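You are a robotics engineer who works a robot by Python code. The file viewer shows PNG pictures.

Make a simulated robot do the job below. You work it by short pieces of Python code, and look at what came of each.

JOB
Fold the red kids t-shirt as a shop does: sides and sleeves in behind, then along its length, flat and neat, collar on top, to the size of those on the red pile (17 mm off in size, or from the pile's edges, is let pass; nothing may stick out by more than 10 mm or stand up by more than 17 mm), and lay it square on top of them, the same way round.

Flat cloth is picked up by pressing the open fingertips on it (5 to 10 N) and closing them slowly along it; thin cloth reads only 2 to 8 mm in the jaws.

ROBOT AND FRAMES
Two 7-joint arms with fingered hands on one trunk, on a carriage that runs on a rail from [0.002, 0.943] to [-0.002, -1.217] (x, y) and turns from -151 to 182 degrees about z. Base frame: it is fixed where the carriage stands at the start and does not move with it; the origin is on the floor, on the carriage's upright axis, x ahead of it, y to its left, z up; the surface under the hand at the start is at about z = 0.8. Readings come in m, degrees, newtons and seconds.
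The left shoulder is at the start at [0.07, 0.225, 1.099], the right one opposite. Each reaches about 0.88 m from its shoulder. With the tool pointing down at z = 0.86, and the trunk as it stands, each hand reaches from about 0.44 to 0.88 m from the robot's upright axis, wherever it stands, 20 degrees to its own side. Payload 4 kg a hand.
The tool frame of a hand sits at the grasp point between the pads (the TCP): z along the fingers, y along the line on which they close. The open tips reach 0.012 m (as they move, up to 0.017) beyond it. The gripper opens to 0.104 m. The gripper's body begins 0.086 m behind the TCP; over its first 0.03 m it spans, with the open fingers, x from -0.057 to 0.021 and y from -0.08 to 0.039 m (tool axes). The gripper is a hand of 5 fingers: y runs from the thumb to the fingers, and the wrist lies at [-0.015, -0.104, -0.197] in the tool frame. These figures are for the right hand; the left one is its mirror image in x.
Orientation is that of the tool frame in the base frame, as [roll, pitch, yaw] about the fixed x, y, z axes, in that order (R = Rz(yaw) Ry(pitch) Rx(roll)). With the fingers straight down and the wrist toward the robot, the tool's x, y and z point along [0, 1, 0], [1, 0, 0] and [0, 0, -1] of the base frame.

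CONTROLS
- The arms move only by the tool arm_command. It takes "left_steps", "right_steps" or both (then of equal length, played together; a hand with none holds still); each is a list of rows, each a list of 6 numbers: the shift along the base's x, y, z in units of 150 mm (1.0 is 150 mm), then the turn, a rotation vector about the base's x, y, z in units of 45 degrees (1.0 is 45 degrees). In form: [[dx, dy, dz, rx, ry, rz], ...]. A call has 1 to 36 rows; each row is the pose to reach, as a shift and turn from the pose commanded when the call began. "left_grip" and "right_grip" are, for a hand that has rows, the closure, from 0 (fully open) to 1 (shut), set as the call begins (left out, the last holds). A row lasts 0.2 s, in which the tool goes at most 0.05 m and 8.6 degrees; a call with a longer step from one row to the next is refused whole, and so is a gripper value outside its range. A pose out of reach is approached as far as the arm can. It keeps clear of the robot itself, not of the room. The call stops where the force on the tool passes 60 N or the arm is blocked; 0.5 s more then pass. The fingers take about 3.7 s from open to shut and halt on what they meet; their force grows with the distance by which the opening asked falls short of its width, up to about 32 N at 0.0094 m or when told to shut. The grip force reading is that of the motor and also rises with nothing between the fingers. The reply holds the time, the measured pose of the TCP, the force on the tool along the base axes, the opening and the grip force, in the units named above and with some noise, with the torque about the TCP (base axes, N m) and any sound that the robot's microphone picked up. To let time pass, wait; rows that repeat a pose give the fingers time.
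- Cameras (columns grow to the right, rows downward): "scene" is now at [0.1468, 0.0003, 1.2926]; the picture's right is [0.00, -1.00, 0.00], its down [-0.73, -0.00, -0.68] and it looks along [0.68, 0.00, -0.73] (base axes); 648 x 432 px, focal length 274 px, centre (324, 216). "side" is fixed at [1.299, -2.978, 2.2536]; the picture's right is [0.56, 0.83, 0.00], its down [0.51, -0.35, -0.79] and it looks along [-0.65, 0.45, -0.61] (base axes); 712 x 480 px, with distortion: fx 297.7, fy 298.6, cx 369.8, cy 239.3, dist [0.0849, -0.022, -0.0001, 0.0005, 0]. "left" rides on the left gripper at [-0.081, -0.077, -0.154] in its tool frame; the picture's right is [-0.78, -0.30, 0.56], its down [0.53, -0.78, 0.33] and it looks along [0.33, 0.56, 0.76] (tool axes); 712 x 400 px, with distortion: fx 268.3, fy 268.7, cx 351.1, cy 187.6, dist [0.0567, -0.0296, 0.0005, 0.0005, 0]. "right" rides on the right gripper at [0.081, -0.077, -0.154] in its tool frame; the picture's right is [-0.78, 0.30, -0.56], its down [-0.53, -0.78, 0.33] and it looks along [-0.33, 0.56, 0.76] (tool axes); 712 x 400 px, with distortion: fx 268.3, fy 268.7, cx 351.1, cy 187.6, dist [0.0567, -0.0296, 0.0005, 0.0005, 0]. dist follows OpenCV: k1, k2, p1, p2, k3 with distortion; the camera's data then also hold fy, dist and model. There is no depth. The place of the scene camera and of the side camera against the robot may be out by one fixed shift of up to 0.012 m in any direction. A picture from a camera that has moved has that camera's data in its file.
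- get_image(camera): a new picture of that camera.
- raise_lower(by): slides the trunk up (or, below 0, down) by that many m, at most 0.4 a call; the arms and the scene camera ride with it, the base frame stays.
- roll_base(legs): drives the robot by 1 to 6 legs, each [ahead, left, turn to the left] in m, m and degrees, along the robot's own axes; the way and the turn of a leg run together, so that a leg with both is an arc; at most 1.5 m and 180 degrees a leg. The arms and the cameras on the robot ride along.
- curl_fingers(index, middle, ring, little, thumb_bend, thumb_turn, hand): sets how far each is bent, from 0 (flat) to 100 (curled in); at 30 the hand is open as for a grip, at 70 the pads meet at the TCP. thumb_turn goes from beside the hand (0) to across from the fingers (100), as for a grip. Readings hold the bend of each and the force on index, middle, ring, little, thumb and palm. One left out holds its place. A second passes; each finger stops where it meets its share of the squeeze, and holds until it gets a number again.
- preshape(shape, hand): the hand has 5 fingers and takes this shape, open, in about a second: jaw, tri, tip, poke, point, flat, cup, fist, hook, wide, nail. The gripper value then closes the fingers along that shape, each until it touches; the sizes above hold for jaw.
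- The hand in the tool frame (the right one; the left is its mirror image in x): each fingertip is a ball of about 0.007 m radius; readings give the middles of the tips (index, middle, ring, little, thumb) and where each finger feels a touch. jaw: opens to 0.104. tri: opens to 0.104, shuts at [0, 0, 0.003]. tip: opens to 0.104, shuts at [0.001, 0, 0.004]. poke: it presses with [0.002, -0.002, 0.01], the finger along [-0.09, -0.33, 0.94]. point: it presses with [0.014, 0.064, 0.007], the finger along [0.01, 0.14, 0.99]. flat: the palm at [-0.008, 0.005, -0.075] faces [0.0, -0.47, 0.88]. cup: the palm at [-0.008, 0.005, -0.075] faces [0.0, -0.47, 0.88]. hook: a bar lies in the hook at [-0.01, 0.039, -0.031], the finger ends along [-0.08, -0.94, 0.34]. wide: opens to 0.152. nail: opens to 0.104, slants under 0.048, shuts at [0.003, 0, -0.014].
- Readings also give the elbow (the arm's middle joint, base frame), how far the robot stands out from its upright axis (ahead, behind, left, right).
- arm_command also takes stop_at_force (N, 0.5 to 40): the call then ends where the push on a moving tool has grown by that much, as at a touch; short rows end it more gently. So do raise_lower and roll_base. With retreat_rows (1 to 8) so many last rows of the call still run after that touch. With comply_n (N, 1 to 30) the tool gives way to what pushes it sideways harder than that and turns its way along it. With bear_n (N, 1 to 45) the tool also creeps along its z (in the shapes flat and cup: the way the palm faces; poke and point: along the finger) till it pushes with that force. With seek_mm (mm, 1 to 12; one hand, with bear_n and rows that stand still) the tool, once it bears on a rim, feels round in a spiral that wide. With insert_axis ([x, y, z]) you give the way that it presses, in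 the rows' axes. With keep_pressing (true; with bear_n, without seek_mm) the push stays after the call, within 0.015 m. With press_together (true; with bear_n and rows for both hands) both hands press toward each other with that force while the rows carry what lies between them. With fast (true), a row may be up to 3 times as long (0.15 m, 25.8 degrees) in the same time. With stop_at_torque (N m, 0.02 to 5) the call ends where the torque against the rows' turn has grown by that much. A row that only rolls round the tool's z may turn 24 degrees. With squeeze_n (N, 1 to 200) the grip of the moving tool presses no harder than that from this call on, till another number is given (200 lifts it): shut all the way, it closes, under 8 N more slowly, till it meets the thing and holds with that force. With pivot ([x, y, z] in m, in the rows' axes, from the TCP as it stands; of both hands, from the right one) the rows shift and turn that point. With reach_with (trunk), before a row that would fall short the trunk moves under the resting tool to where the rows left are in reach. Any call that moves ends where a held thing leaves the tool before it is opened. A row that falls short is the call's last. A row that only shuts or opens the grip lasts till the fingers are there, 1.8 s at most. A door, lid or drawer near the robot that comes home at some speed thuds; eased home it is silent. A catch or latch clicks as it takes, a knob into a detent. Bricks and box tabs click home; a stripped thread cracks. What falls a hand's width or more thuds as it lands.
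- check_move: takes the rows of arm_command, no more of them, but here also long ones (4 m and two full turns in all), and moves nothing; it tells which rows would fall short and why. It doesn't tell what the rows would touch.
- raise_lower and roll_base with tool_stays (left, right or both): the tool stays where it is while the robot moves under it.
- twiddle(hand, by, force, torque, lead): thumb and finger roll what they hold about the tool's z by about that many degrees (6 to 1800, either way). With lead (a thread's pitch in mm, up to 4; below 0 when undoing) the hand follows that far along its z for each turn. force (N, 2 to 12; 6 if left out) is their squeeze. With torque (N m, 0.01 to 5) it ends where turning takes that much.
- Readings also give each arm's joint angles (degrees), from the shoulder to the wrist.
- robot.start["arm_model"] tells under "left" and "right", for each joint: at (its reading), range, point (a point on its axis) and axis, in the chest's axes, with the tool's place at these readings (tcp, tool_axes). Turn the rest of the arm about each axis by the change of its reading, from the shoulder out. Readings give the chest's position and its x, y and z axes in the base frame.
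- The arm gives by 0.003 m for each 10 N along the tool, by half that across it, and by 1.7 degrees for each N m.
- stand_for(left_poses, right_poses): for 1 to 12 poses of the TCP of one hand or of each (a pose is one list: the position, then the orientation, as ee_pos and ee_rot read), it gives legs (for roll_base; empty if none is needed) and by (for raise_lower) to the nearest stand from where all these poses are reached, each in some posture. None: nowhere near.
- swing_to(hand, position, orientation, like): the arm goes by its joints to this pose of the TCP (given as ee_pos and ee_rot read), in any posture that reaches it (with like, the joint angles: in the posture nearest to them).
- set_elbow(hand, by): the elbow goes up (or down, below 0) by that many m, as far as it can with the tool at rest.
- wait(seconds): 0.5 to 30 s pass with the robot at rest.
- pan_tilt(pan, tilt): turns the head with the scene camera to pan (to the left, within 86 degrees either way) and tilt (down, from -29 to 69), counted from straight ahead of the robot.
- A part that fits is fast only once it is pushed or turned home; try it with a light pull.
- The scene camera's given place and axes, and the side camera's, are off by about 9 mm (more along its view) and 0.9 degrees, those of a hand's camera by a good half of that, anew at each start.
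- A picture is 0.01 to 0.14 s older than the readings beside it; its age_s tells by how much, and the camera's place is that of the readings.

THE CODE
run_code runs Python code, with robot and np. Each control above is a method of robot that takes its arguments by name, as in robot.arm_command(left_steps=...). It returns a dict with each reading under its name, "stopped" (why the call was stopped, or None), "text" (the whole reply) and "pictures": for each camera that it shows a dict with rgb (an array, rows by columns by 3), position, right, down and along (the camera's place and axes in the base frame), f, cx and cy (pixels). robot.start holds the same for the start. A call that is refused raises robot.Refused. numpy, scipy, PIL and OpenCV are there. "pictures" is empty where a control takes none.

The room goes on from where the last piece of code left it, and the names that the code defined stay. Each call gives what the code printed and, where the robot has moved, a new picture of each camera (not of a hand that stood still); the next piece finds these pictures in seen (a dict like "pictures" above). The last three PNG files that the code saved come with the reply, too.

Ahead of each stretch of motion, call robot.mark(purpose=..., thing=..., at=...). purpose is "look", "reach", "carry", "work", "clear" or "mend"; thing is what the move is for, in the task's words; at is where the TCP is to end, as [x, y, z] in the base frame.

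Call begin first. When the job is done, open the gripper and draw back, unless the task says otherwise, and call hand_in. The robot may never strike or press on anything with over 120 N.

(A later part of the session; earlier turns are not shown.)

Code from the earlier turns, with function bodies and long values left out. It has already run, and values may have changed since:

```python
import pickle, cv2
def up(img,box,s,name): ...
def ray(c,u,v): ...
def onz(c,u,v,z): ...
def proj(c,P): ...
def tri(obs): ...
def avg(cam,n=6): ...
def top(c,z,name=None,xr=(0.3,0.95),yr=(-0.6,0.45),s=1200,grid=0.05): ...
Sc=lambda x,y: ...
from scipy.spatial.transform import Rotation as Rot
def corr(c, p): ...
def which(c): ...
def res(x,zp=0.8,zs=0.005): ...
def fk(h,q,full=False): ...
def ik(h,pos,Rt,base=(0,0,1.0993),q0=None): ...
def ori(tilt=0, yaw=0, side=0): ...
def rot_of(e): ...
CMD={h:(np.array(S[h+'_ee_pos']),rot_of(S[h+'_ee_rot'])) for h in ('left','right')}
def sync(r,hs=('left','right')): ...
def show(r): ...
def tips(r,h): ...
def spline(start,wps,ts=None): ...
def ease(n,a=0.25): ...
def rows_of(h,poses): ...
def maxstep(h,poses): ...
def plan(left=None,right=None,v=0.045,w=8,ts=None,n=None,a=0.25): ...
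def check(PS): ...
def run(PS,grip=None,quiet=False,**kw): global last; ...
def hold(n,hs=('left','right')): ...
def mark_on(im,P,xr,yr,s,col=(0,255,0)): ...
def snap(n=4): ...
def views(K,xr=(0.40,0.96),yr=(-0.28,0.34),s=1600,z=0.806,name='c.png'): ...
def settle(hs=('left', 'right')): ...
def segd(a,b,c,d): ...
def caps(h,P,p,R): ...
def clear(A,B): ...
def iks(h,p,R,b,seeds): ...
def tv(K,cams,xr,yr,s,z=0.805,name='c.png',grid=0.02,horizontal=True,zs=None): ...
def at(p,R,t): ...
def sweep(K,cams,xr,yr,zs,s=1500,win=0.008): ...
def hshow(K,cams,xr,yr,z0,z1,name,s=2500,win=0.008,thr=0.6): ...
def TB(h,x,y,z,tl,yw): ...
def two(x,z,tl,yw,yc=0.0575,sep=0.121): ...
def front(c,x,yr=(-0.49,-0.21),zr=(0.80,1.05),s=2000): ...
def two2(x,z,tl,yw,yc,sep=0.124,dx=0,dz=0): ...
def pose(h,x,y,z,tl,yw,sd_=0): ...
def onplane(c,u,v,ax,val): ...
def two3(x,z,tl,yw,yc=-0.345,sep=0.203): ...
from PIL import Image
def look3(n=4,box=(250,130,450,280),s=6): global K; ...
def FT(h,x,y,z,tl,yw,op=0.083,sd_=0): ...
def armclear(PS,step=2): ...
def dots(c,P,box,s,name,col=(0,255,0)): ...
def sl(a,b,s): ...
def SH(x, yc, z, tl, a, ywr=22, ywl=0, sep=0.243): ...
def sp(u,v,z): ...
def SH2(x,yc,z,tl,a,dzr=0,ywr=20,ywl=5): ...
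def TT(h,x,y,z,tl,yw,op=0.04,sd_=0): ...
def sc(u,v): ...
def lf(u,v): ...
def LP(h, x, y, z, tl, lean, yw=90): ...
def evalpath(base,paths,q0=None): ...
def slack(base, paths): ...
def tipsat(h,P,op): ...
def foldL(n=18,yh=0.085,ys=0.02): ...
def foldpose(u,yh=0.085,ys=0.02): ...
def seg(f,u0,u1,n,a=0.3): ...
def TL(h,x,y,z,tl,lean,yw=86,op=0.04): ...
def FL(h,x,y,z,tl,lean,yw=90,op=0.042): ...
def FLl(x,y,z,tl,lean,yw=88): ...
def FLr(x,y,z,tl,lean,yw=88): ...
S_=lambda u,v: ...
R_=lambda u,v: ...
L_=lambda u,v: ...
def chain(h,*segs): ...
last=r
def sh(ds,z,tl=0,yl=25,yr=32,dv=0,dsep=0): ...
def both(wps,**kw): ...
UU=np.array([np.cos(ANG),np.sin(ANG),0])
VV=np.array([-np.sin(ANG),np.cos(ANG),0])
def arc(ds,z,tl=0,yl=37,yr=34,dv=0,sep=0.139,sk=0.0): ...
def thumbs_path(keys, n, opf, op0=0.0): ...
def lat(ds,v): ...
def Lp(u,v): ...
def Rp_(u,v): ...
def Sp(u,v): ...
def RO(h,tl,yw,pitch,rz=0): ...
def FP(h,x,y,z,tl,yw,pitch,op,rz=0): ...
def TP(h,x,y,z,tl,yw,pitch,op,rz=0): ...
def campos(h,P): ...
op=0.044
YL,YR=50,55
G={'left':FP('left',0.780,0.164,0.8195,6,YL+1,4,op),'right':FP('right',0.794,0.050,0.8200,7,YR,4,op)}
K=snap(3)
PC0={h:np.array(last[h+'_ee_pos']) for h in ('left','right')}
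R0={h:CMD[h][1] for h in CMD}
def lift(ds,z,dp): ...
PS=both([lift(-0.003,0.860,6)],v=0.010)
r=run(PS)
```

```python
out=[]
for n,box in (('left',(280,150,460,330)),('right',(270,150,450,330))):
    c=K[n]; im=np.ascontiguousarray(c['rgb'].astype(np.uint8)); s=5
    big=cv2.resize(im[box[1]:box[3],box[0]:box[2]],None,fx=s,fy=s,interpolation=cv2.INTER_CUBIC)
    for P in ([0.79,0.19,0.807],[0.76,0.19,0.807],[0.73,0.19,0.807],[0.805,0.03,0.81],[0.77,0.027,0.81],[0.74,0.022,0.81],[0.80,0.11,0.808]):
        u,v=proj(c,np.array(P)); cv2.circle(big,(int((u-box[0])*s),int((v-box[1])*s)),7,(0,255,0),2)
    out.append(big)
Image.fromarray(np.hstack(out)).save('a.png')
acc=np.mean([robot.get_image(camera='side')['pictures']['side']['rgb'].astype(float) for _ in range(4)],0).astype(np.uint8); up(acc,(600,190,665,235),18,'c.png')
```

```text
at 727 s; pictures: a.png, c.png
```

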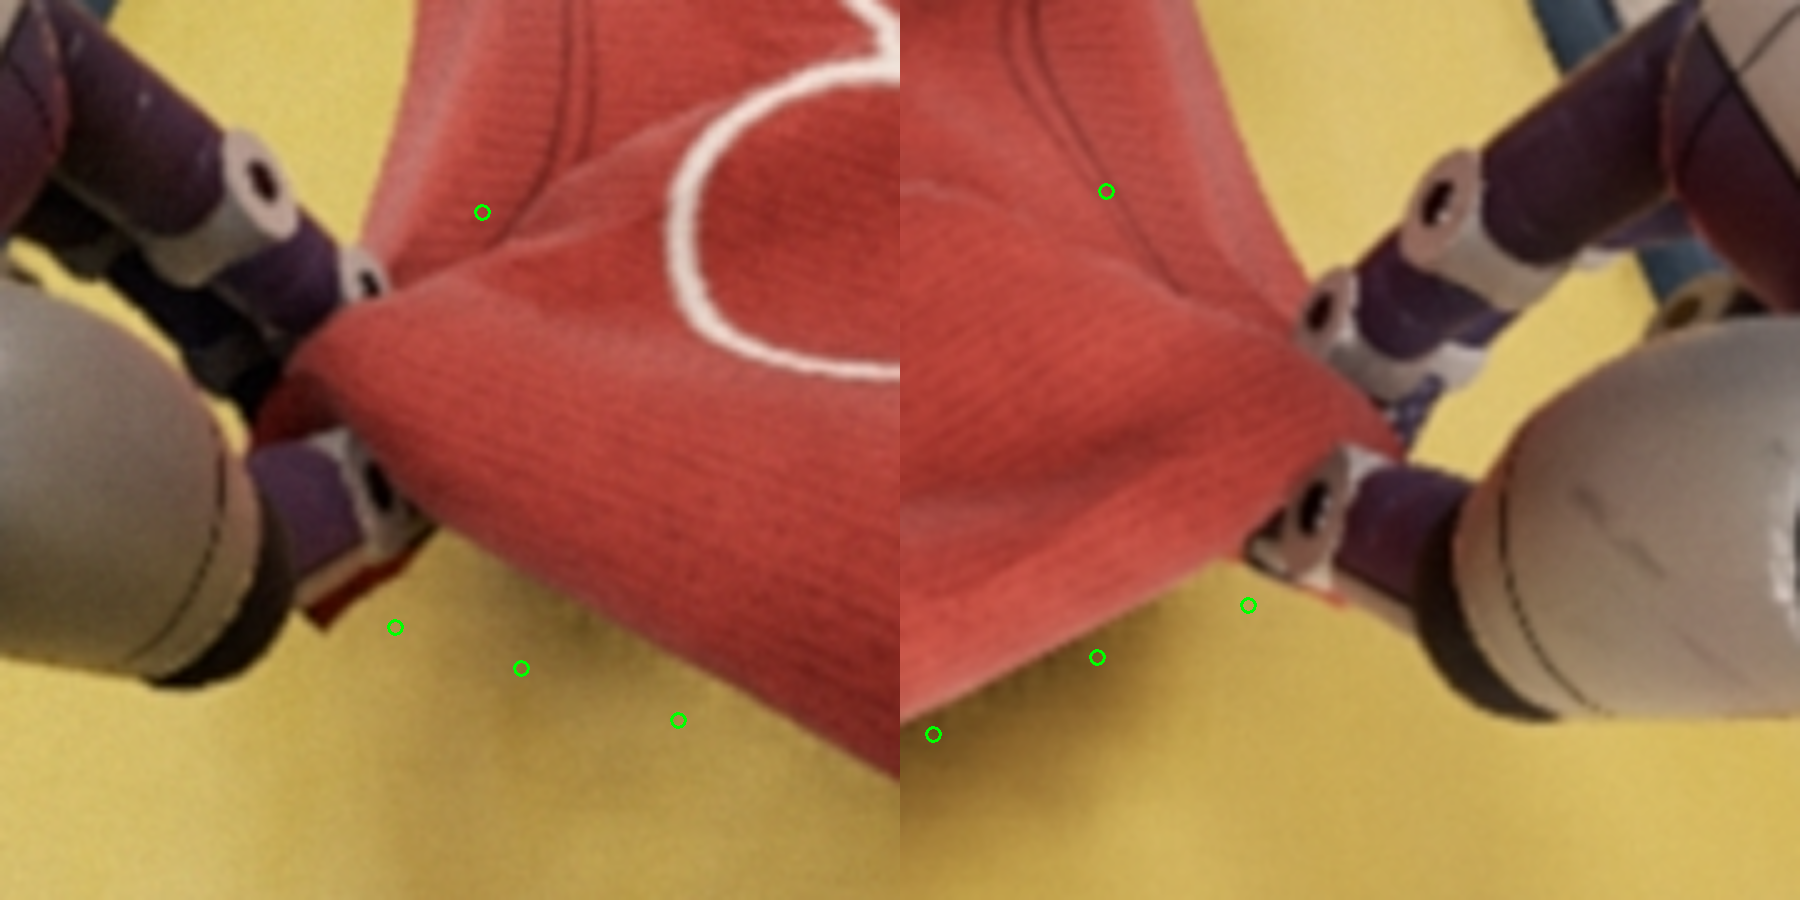

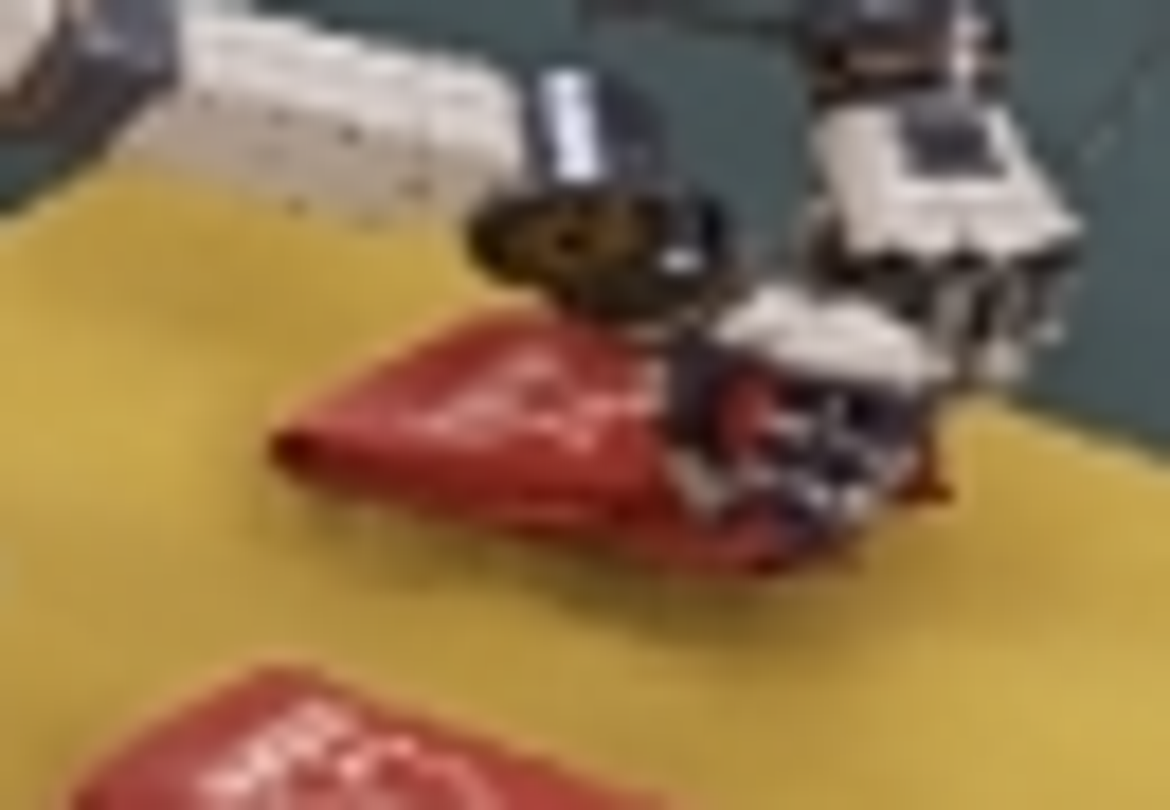

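```python
def hang(xc,yc,z,pit,rz,yl=44,yr=44,tl=10,sep=0.1275,sk=0.0,dz=0.0):
    a=np.radians(rz); u=np.array([np.cos(a),np.sin(a),0]); v=np.array([-np.sin(a),np.cos(a),0]); c=np.array([xc,yc,z])
    return {'left':(c+v*sep/2-u*sk/2-[0,0,dz/2],RO('left',tl,yl,pit,rz)),'right':(c-v*sep/2+u*sk/2+[0,0,dz/2],RO('right',tl,yr,pit,rz))}
print({h:np.round(CMD[h][0],4) for h in CMD},np.linalg.norm(CMD['left'][0]-CMD['right'][0]))
w0=hang(0.768,0.106,0.856,10,4.2,55,51,sk=0.004)
for h in w0: print(h,np.round(w0[h][0],4),np.degrees((w0[h][1]*CMD[h][1].inv()).magnitude()))
W=[hang(0.755,0.105,0.900,17,4.2,53,50,sk=0.004),hang(0.728,0.102,0.945,26,4.2,49,47,sk=0.003,dz=0.003),hang(0.700,0.098,0.995,34,4.2,45,45,sk=0.0,dz=0.007)]
PS=both(W,v=0.02,w=5)
check(PS); print(armclear(PS))
r=run(PS)
look3(3,box=(250,90,400,240),s=7)
acc=np.mean([robot.get_image(camera='side')['pictures']['side']['rgb'].astype(float) for _ in range(4)],0).astype(np.uint8); up(acc,(595,170,665,235),15,'l.png')
```

```text
{'left': array([0.7612, 0.1695, 0.8554]), 'right': array([0.7745, 0.0428, 0.8563])} 0.12739933280830007
left [0.7613 0.1694 0.856 ] 0.7317674832082296
right [0.7747 0.0426 0.856 ] 0.42144431396315973
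10 rows: every row is in reach
left fingertips at the last pose, as now bent (base frame): [[0.698, 0.152, 0.989], [0.707, 0.165, 0.995], [0.711, 0.182, 1.002], [0.711, 0.194, 1.018], [0.692, 0.168, 0.984]]
right fingertips at the last pose, as now bent (base frame): [[0.706, 0.045, 0.996], [0.714, 0.038, 1.001], [0.722, 0.016, 1.01], [0.725, 0.005, 1.026], [0.703, 0.03, 0.991]]
[np.float64(0.05), np.float64(0.051), np.float64(0.053), np.float64(0.054), np.float64(0.056), np.float64(0.056)]
t 729.6 stopped None base [0.0028, 0.0258, 4.0] chest z 1.0965
left [0.6953, 0.1616, 0.992] [144.9, -23.2, 54.2] F [0.3, -0.2, -0.3] w 0.0 gf 32.1 ff [0.0, 0.1, 0.1, 0.0, 0.0, 0.1] q [74, 41, -69, 98, 42, -35, 14]
right [0.7045, 0.0344, 0.9987] [144.7, 23.3, 133.7] F [0.7, -0.4, -0.1] w 0.0 gf 32.2 ff [0.1, 0.0, 0.1, 0.1, 0.0, 0.0] q [92, 37, -93, 96, 32, -30, 40]
  > left joints allow a turn about the tool's z of: [180.0, -150.0]
  > right joints allow a turn about the tool's z of: [130.0, -20.0]
at 730 s; pictures: scene, right, left, side, a.png, r.png, l.png
```

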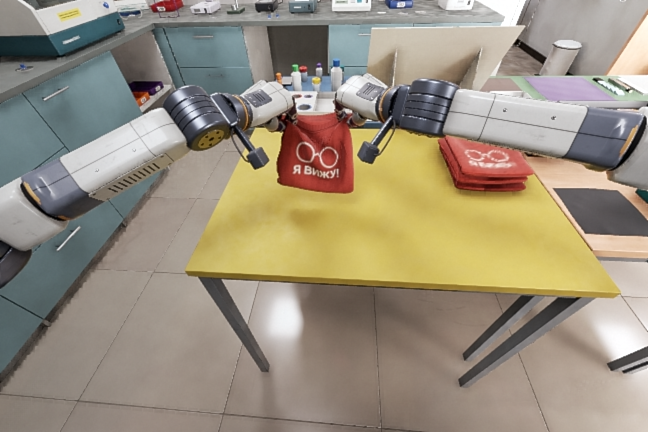

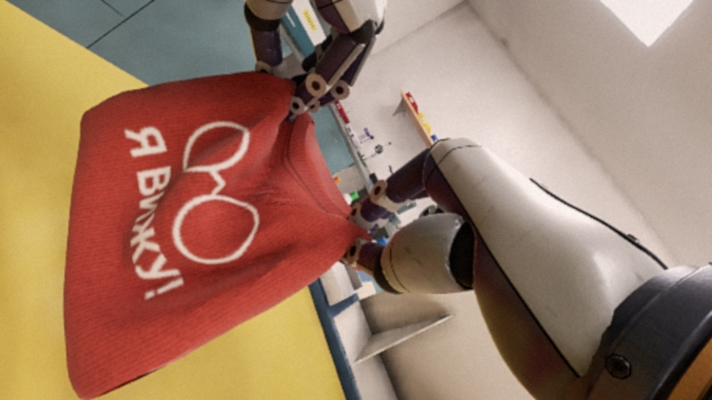

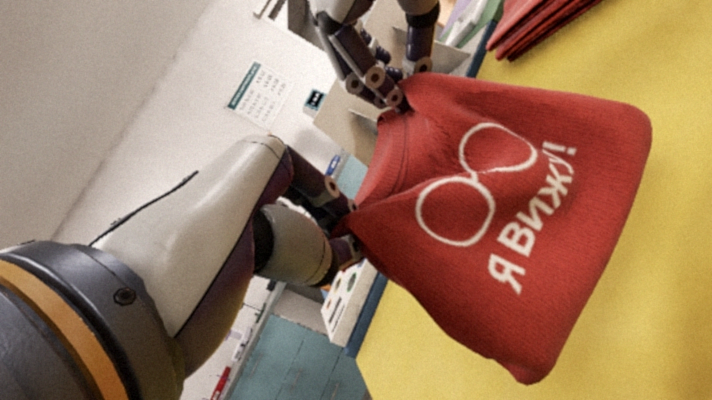

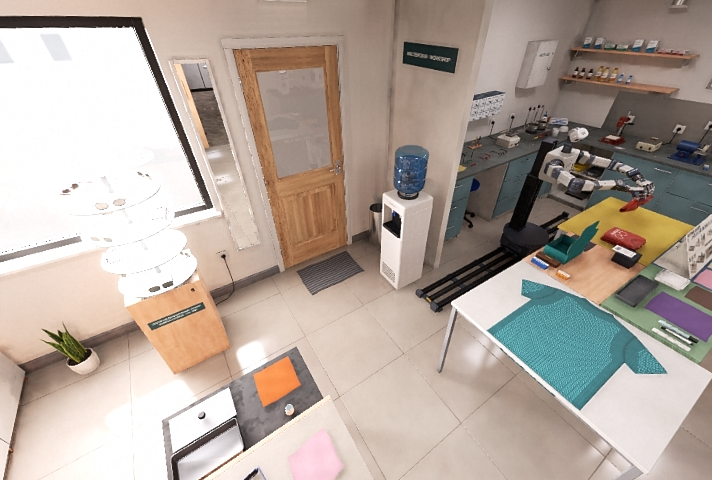

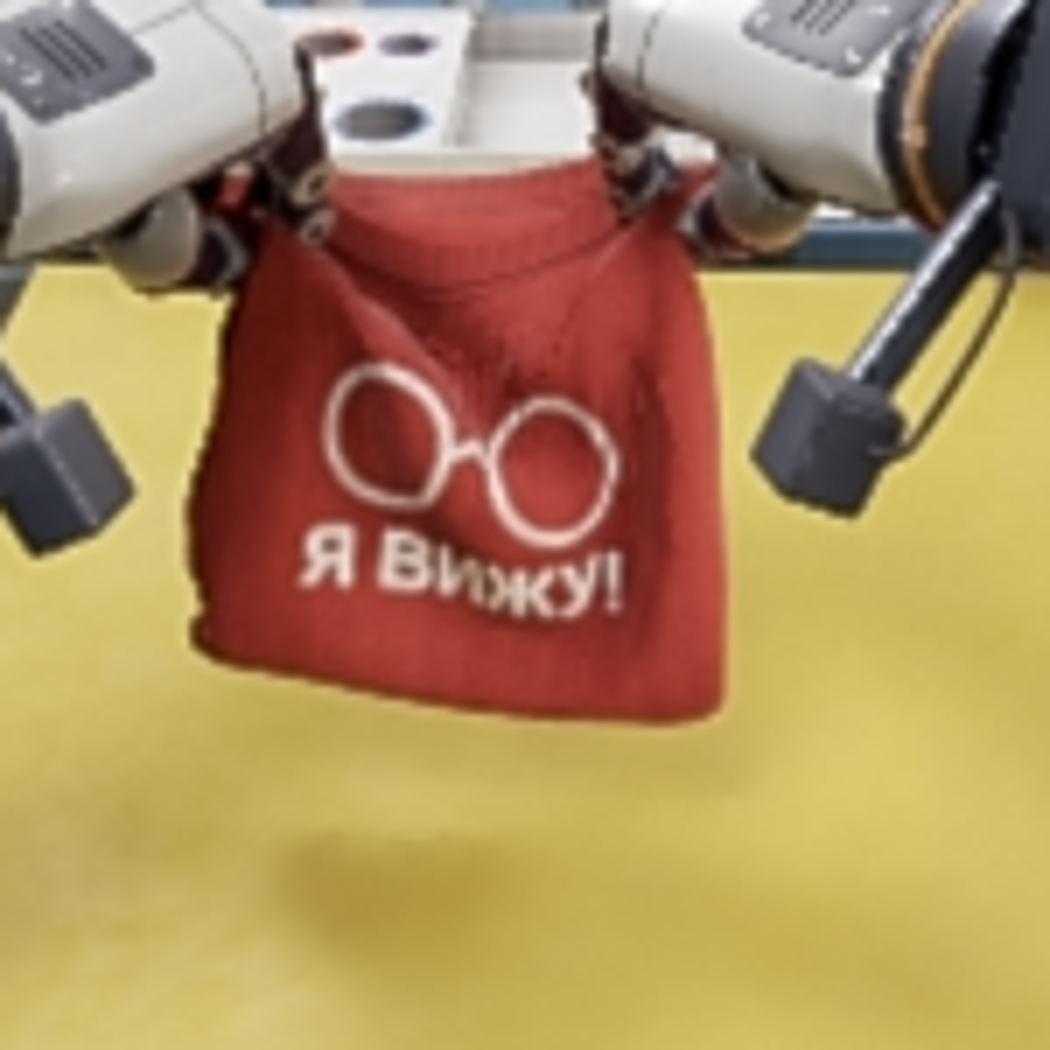

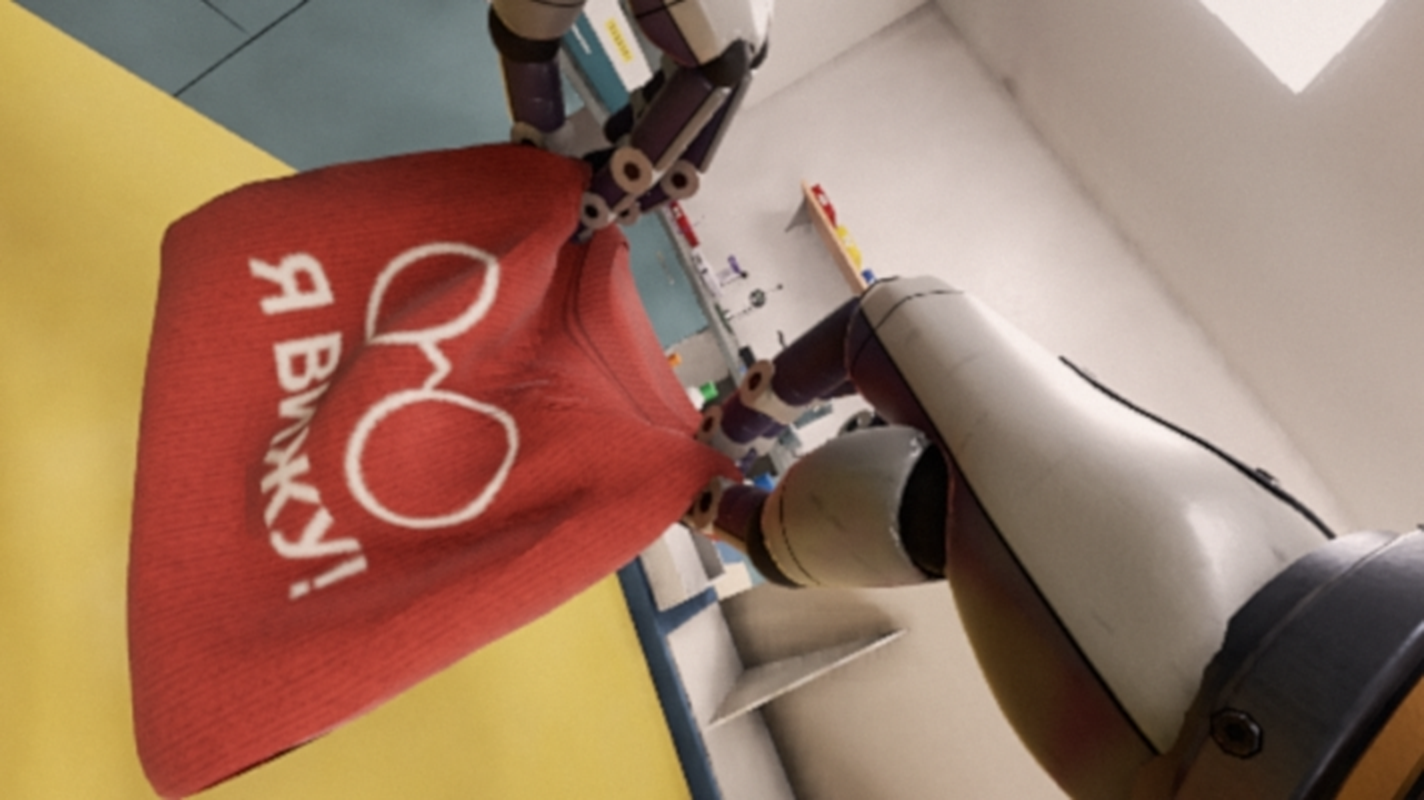

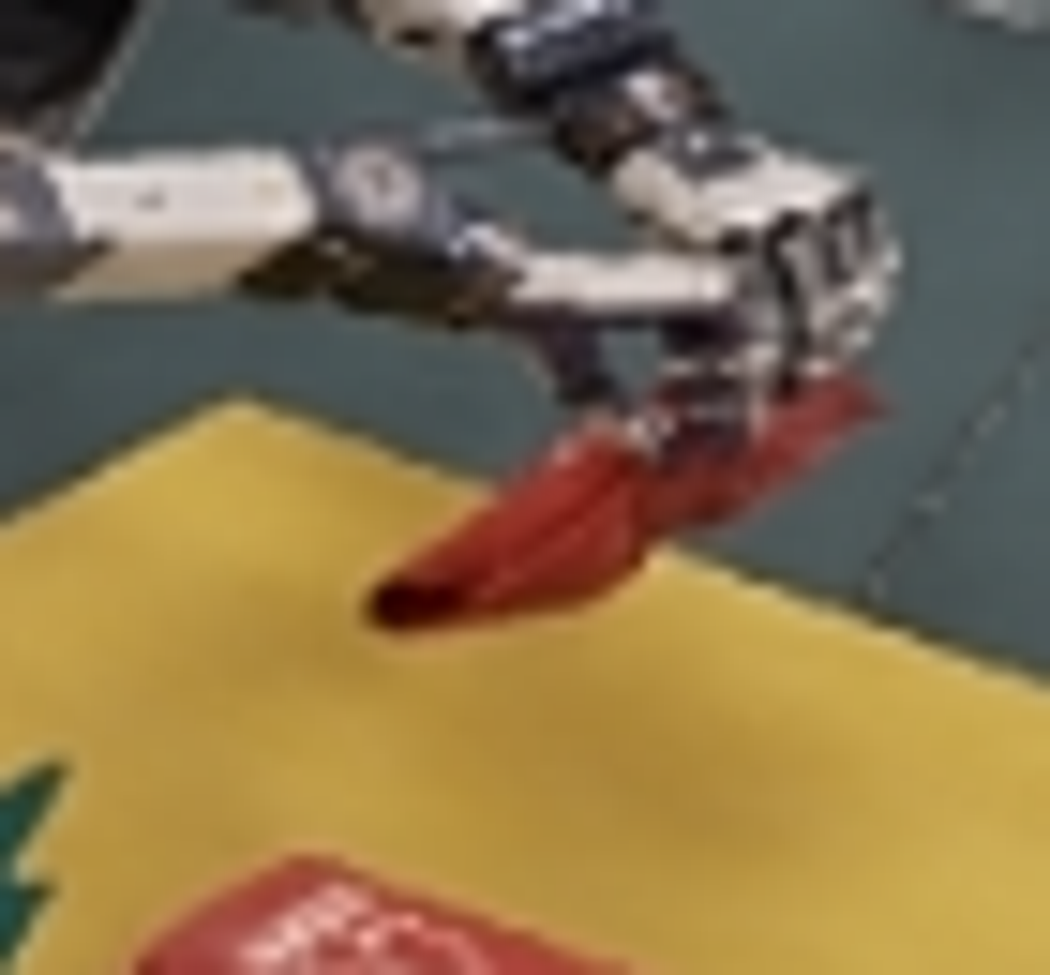

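```python
cL,cR,cS=K['left'],K['right'],K['scene']
for k,o in {'nose L':[(cS,250+203/7,90+650/7),(cR,84,116),(cL,535,380)],'nose R':[(cS,250+712/7,90+712/7),(cR,80,394),(cL,649,117)],
            'bridge':[(cS,250+470/7,90+447/7),(cR,222,178),(cL,474,176)]}.items():
    P,e=tri(o); print(k,np.round(P,3),[x.tolist() for x in e])
print(last['left_ee_pos'],last['right_ee_pos'])
up(K['left']['rgb'],(330,40,680,400),3,'l.png')
```

```text
nose L [0.645 0.187 0.87 ] [[-0.6, 0.5], [1.5, -0.2], [-0.3, -3.4]]
nose R [0.629 0.013 0.865] [[-0.1, -0.2], [-5.3, 3.3], [-3.5, 0.6]]
bridge [0.654 0.093 0.948] [[-0.8, 0.0], [-5.2, 3.1], [-5.0, -2.7]]
[0.6953, 0.1616, 0.992] [0.7045, 0.0344, 0.9987]
at 730 s; pictures: l.png
```

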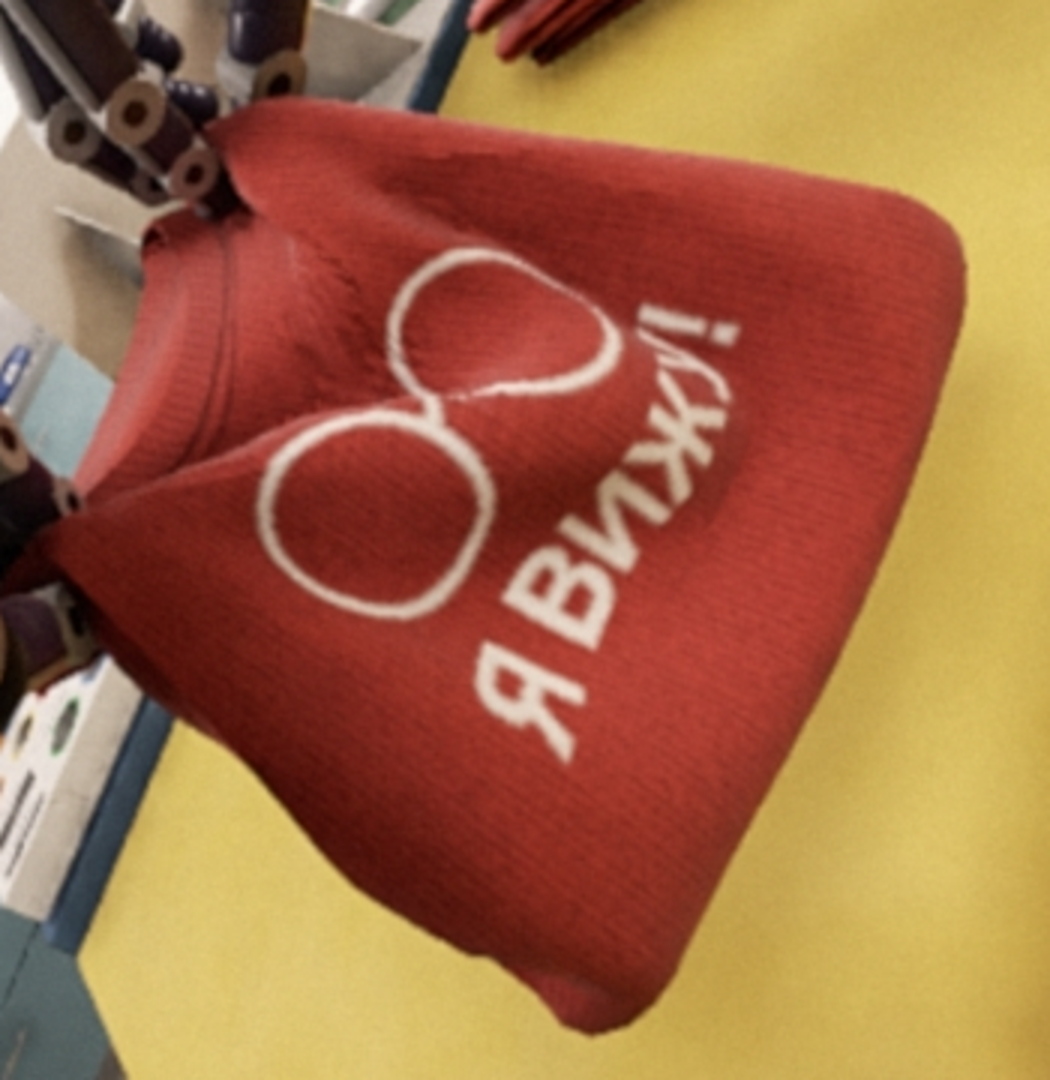

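```python
a=np.radians(3.0); dy=-0.398
robot.mark(purpose='carry',thing='folded red t-shirt to the red pile',at=[0.87,-0.28,0.885])
r=robot.roll_base(legs=[[dy*np.sin(a),dy*np.cos(a),-2.0]]); last=r; show(r)
r=robot.raise_lower(by=-0.065,tool_stays='both'); last=r; show(r); sync(r)
look3(5,box=(240,80,410,230),s=7)
K_atpile=K
```

```text
t 733.1 stopped None base [0.0003, -0.3696, 2.1] chest z 1.0964
left [0.699, -0.2618, 0.9918] [144.9, -23.2, 52.1] F [0.5, -0.6, 0.0] w 0.0 gf 32.3 ff [0.1, 0.0, 0.0, 0.1, 0.0, 0.0] q [74, 41, -69, 98, 42, -35, 14]
right [0.7037, -0.3892, 0.9984] [144.7, 23.3, 131.6] F [1.1, -0.5, -0.2] w 0.0 gf 31.7 ff [0.0, 0.0, 0.0, 0.0, 0.0, 0.0] q [92, 37, -93, 96, 32, -30, 40]
t 734.7 stopped None base [0.0003, -0.3698, 2.1] chest z 1.0328
left [0.699, -0.2618, 0.9923] [144.9, -23.2, 52.1] F [0.5, -0.2, -0.4] w 0.0 gf 32.2 ff [0.0, 0.1, 0.1, 0.0, 0.0, 0.0] q [82, 41, -69, 97, 51, -40, 10]
right [0.7041, -0.389, 0.9988] [144.8, 23.3, 131.7] F [0.8, -0.4, -0.2] w 0.0 gf 32.9 ff [0.1, 0.0, 0.0, 0.0, 0.0, 0.0] q [102, 36, -95, 95, 44, -31, 34]
at 735 s; pictures: scene, right, left, side, a.png, l.png, r.png
```

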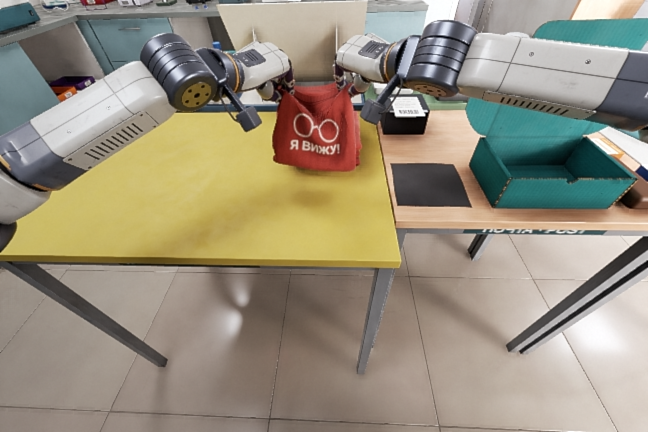

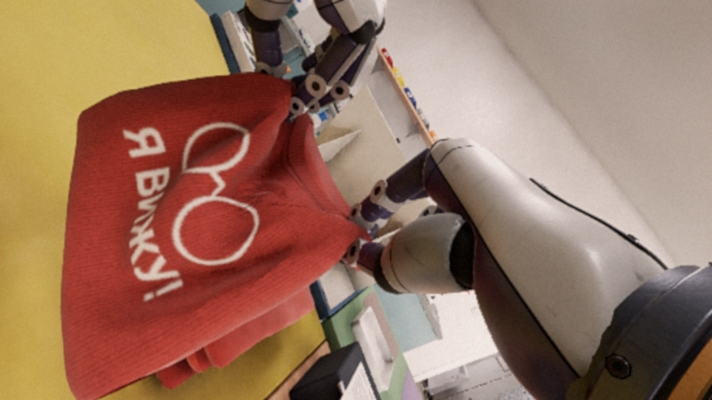

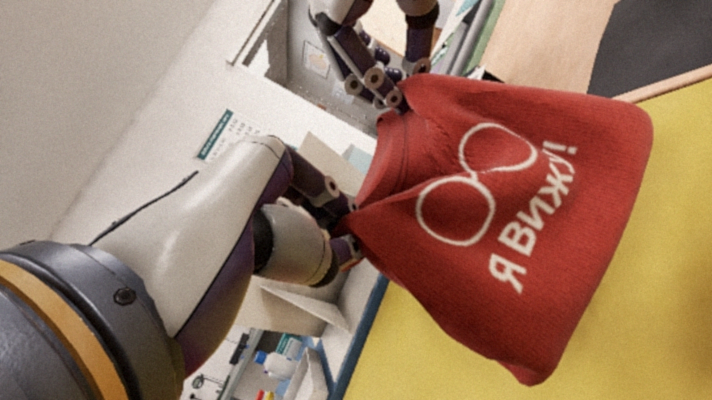

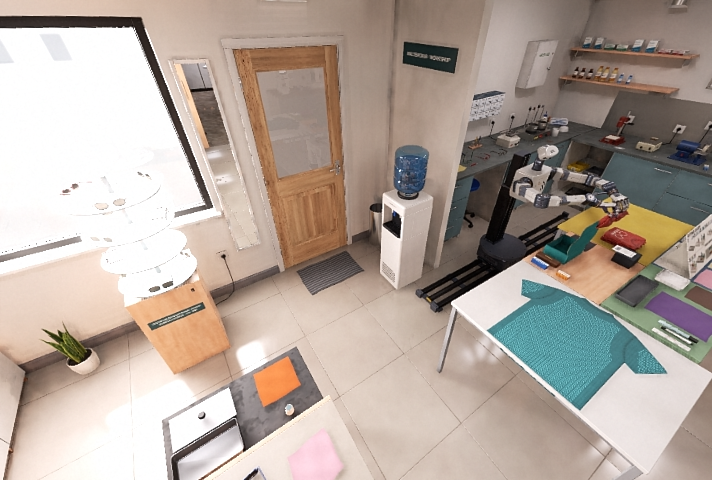

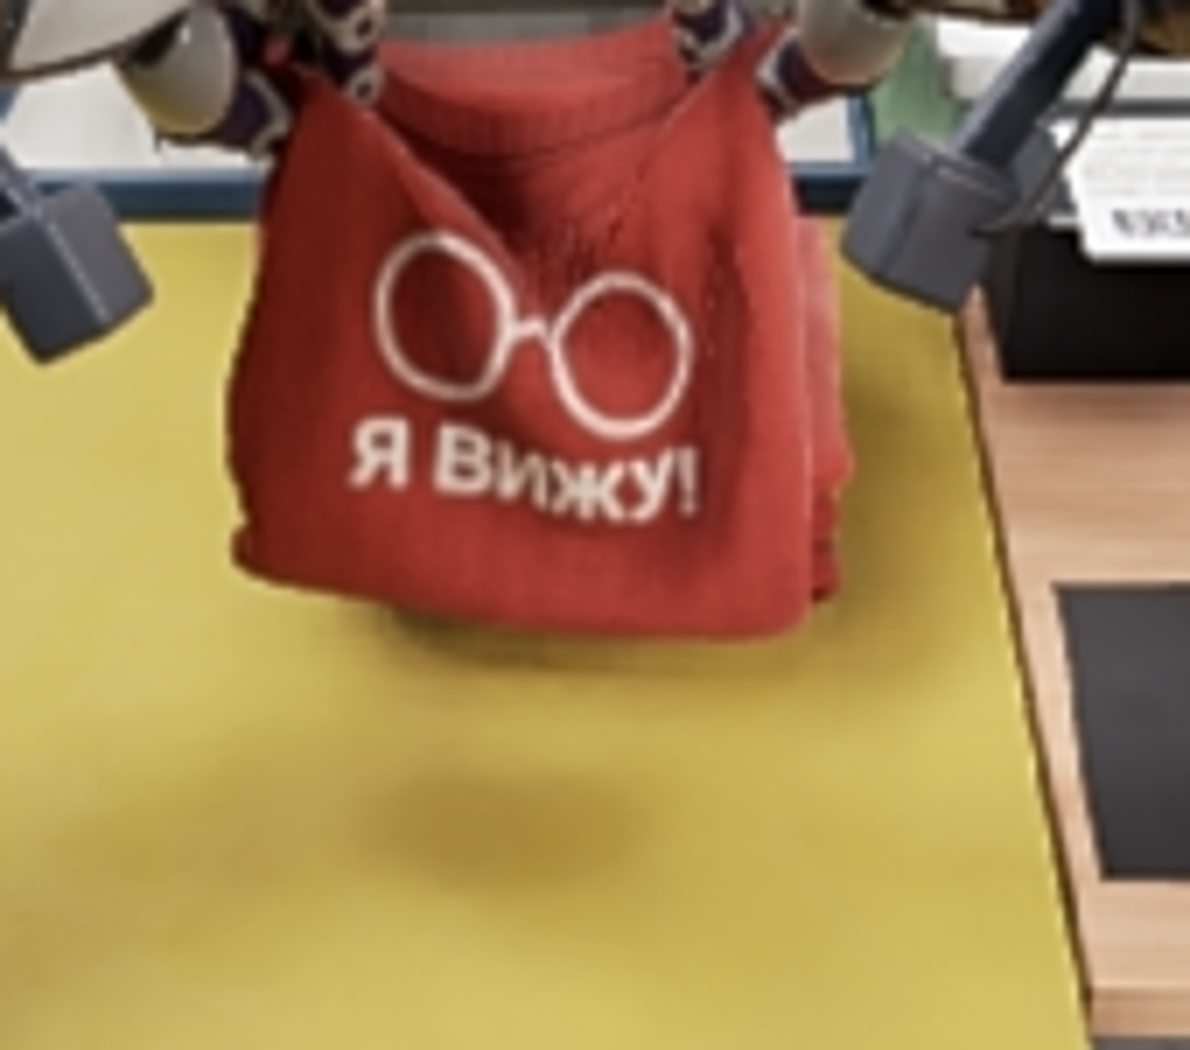

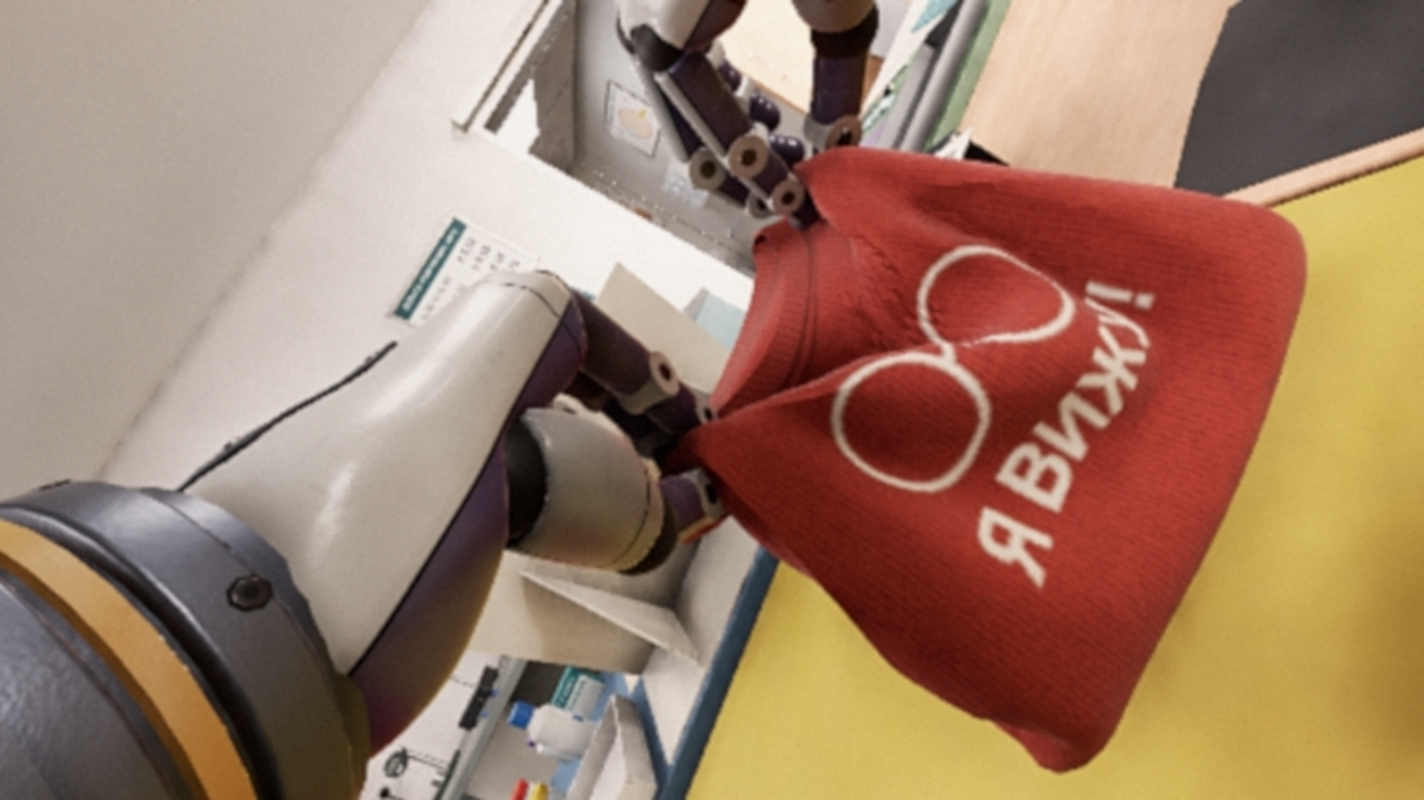

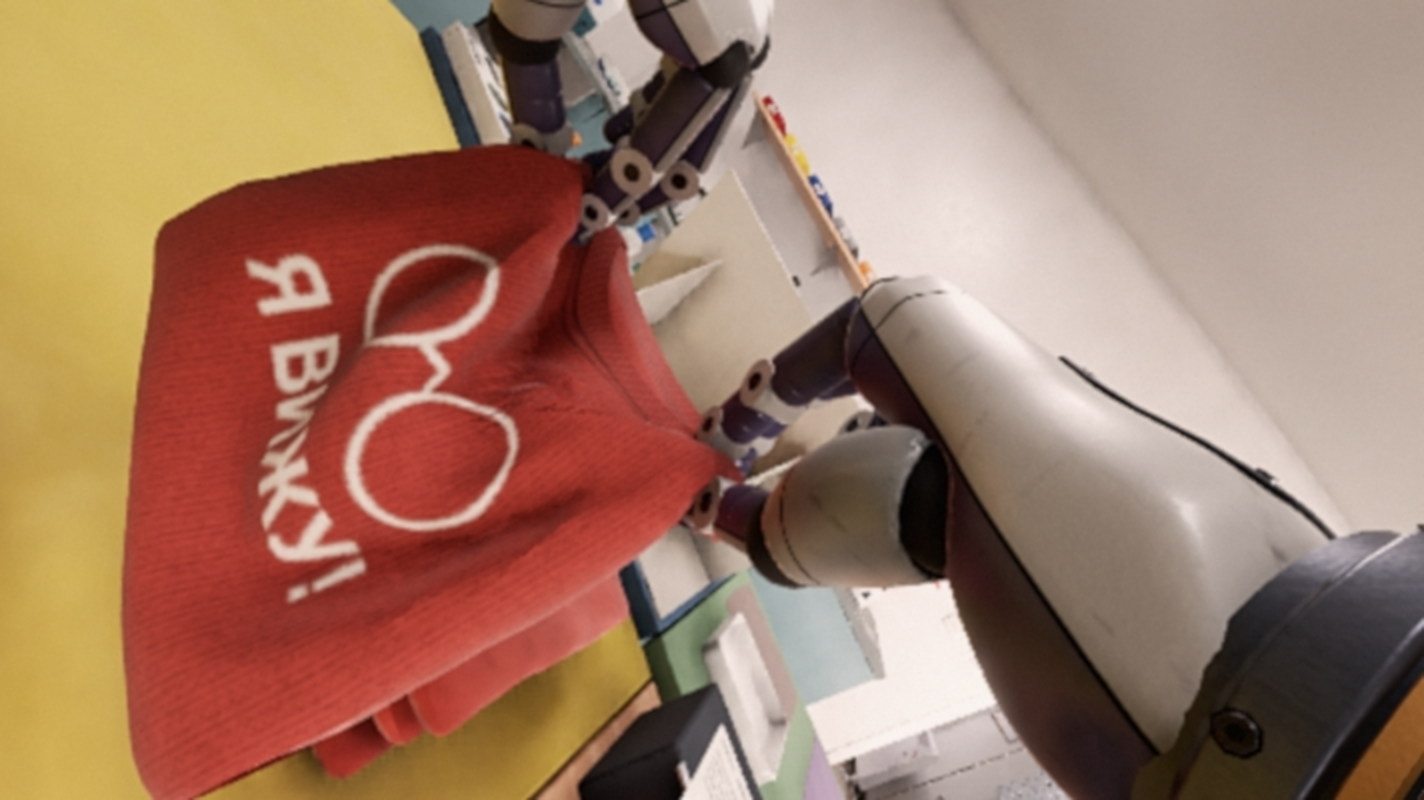

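```python
W=[hang(0.735,-0.335,1.010,33,2.5,44,44,sk=0.005,dz=0.009),hang(0.772,-0.343,1.015,32,3.0,43,43,sk=0.011,dz=0.011)]
PS=both(W,v=0.016,w=5)
check(PS); print(armclear(PS))
r=run(PS)
look3(5,box=(250,80,410,200),s=8)
cL,cR,cS=K['left'],K['right'],K['scene']
Image.fromarray(K['left']['rgb'].astype(np.uint8)).resize((1424,800),Image.LANCZOS).save('l.png')
```

```text
7 rows: every row is in reach
left fingertips at the last pose, as now bent (base frame): [[0.766, -0.289, 1.006], [0.775, -0.276, 1.012], [0.779, -0.258, 1.019], [0.779, -0.246, 1.034], [0.76, -0.274, 1.002]]
right fingertips at the last pose, as now bent (base frame): [[0.782, -0.396, 1.018], [0.791, -0.403, 1.023], [0.797, -0.426, 1.031], [0.8, -0.437, 1.046], [0.778, -0.411, 1.013]]
[np.float64(0.056), np.float64(0.057), np.float64(0.057), np.float64(0.058), np.float64(0.058)]
t 737.0 stopped None base [0.0003, -0.3698, 2.1] chest z 1.0334
left [0.7626, -0.2797, 1.0094] [145.4, -21.4, 54.7] F [0.5, -0.1, -0.1] w 0.0 gf 32.0 ff [0.0, 0.0, 0.0, 0.0, 0.0, 0.0] q [86, 30, -69, 80, 56, -38, 5]
right [0.7805, -0.4063, 1.0202] [145.5, 21.4, 131.6] F [0.7, -0.5, -0.1] w 0.0 gf 31.9 ff [0.1, 0.0, 0.1, 0.0, 0.0, 0.0] q [106, 29, -102, 74, 75, -20, 9]
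  > left joints allow a turn about the tool's z of: [80.0, -160.0]
  > right joints allow a turn about the tool's z of: [0.0, 0.0]
at 738 s; pictures: scene, right, left, side, a.png, r.png, l.png
```

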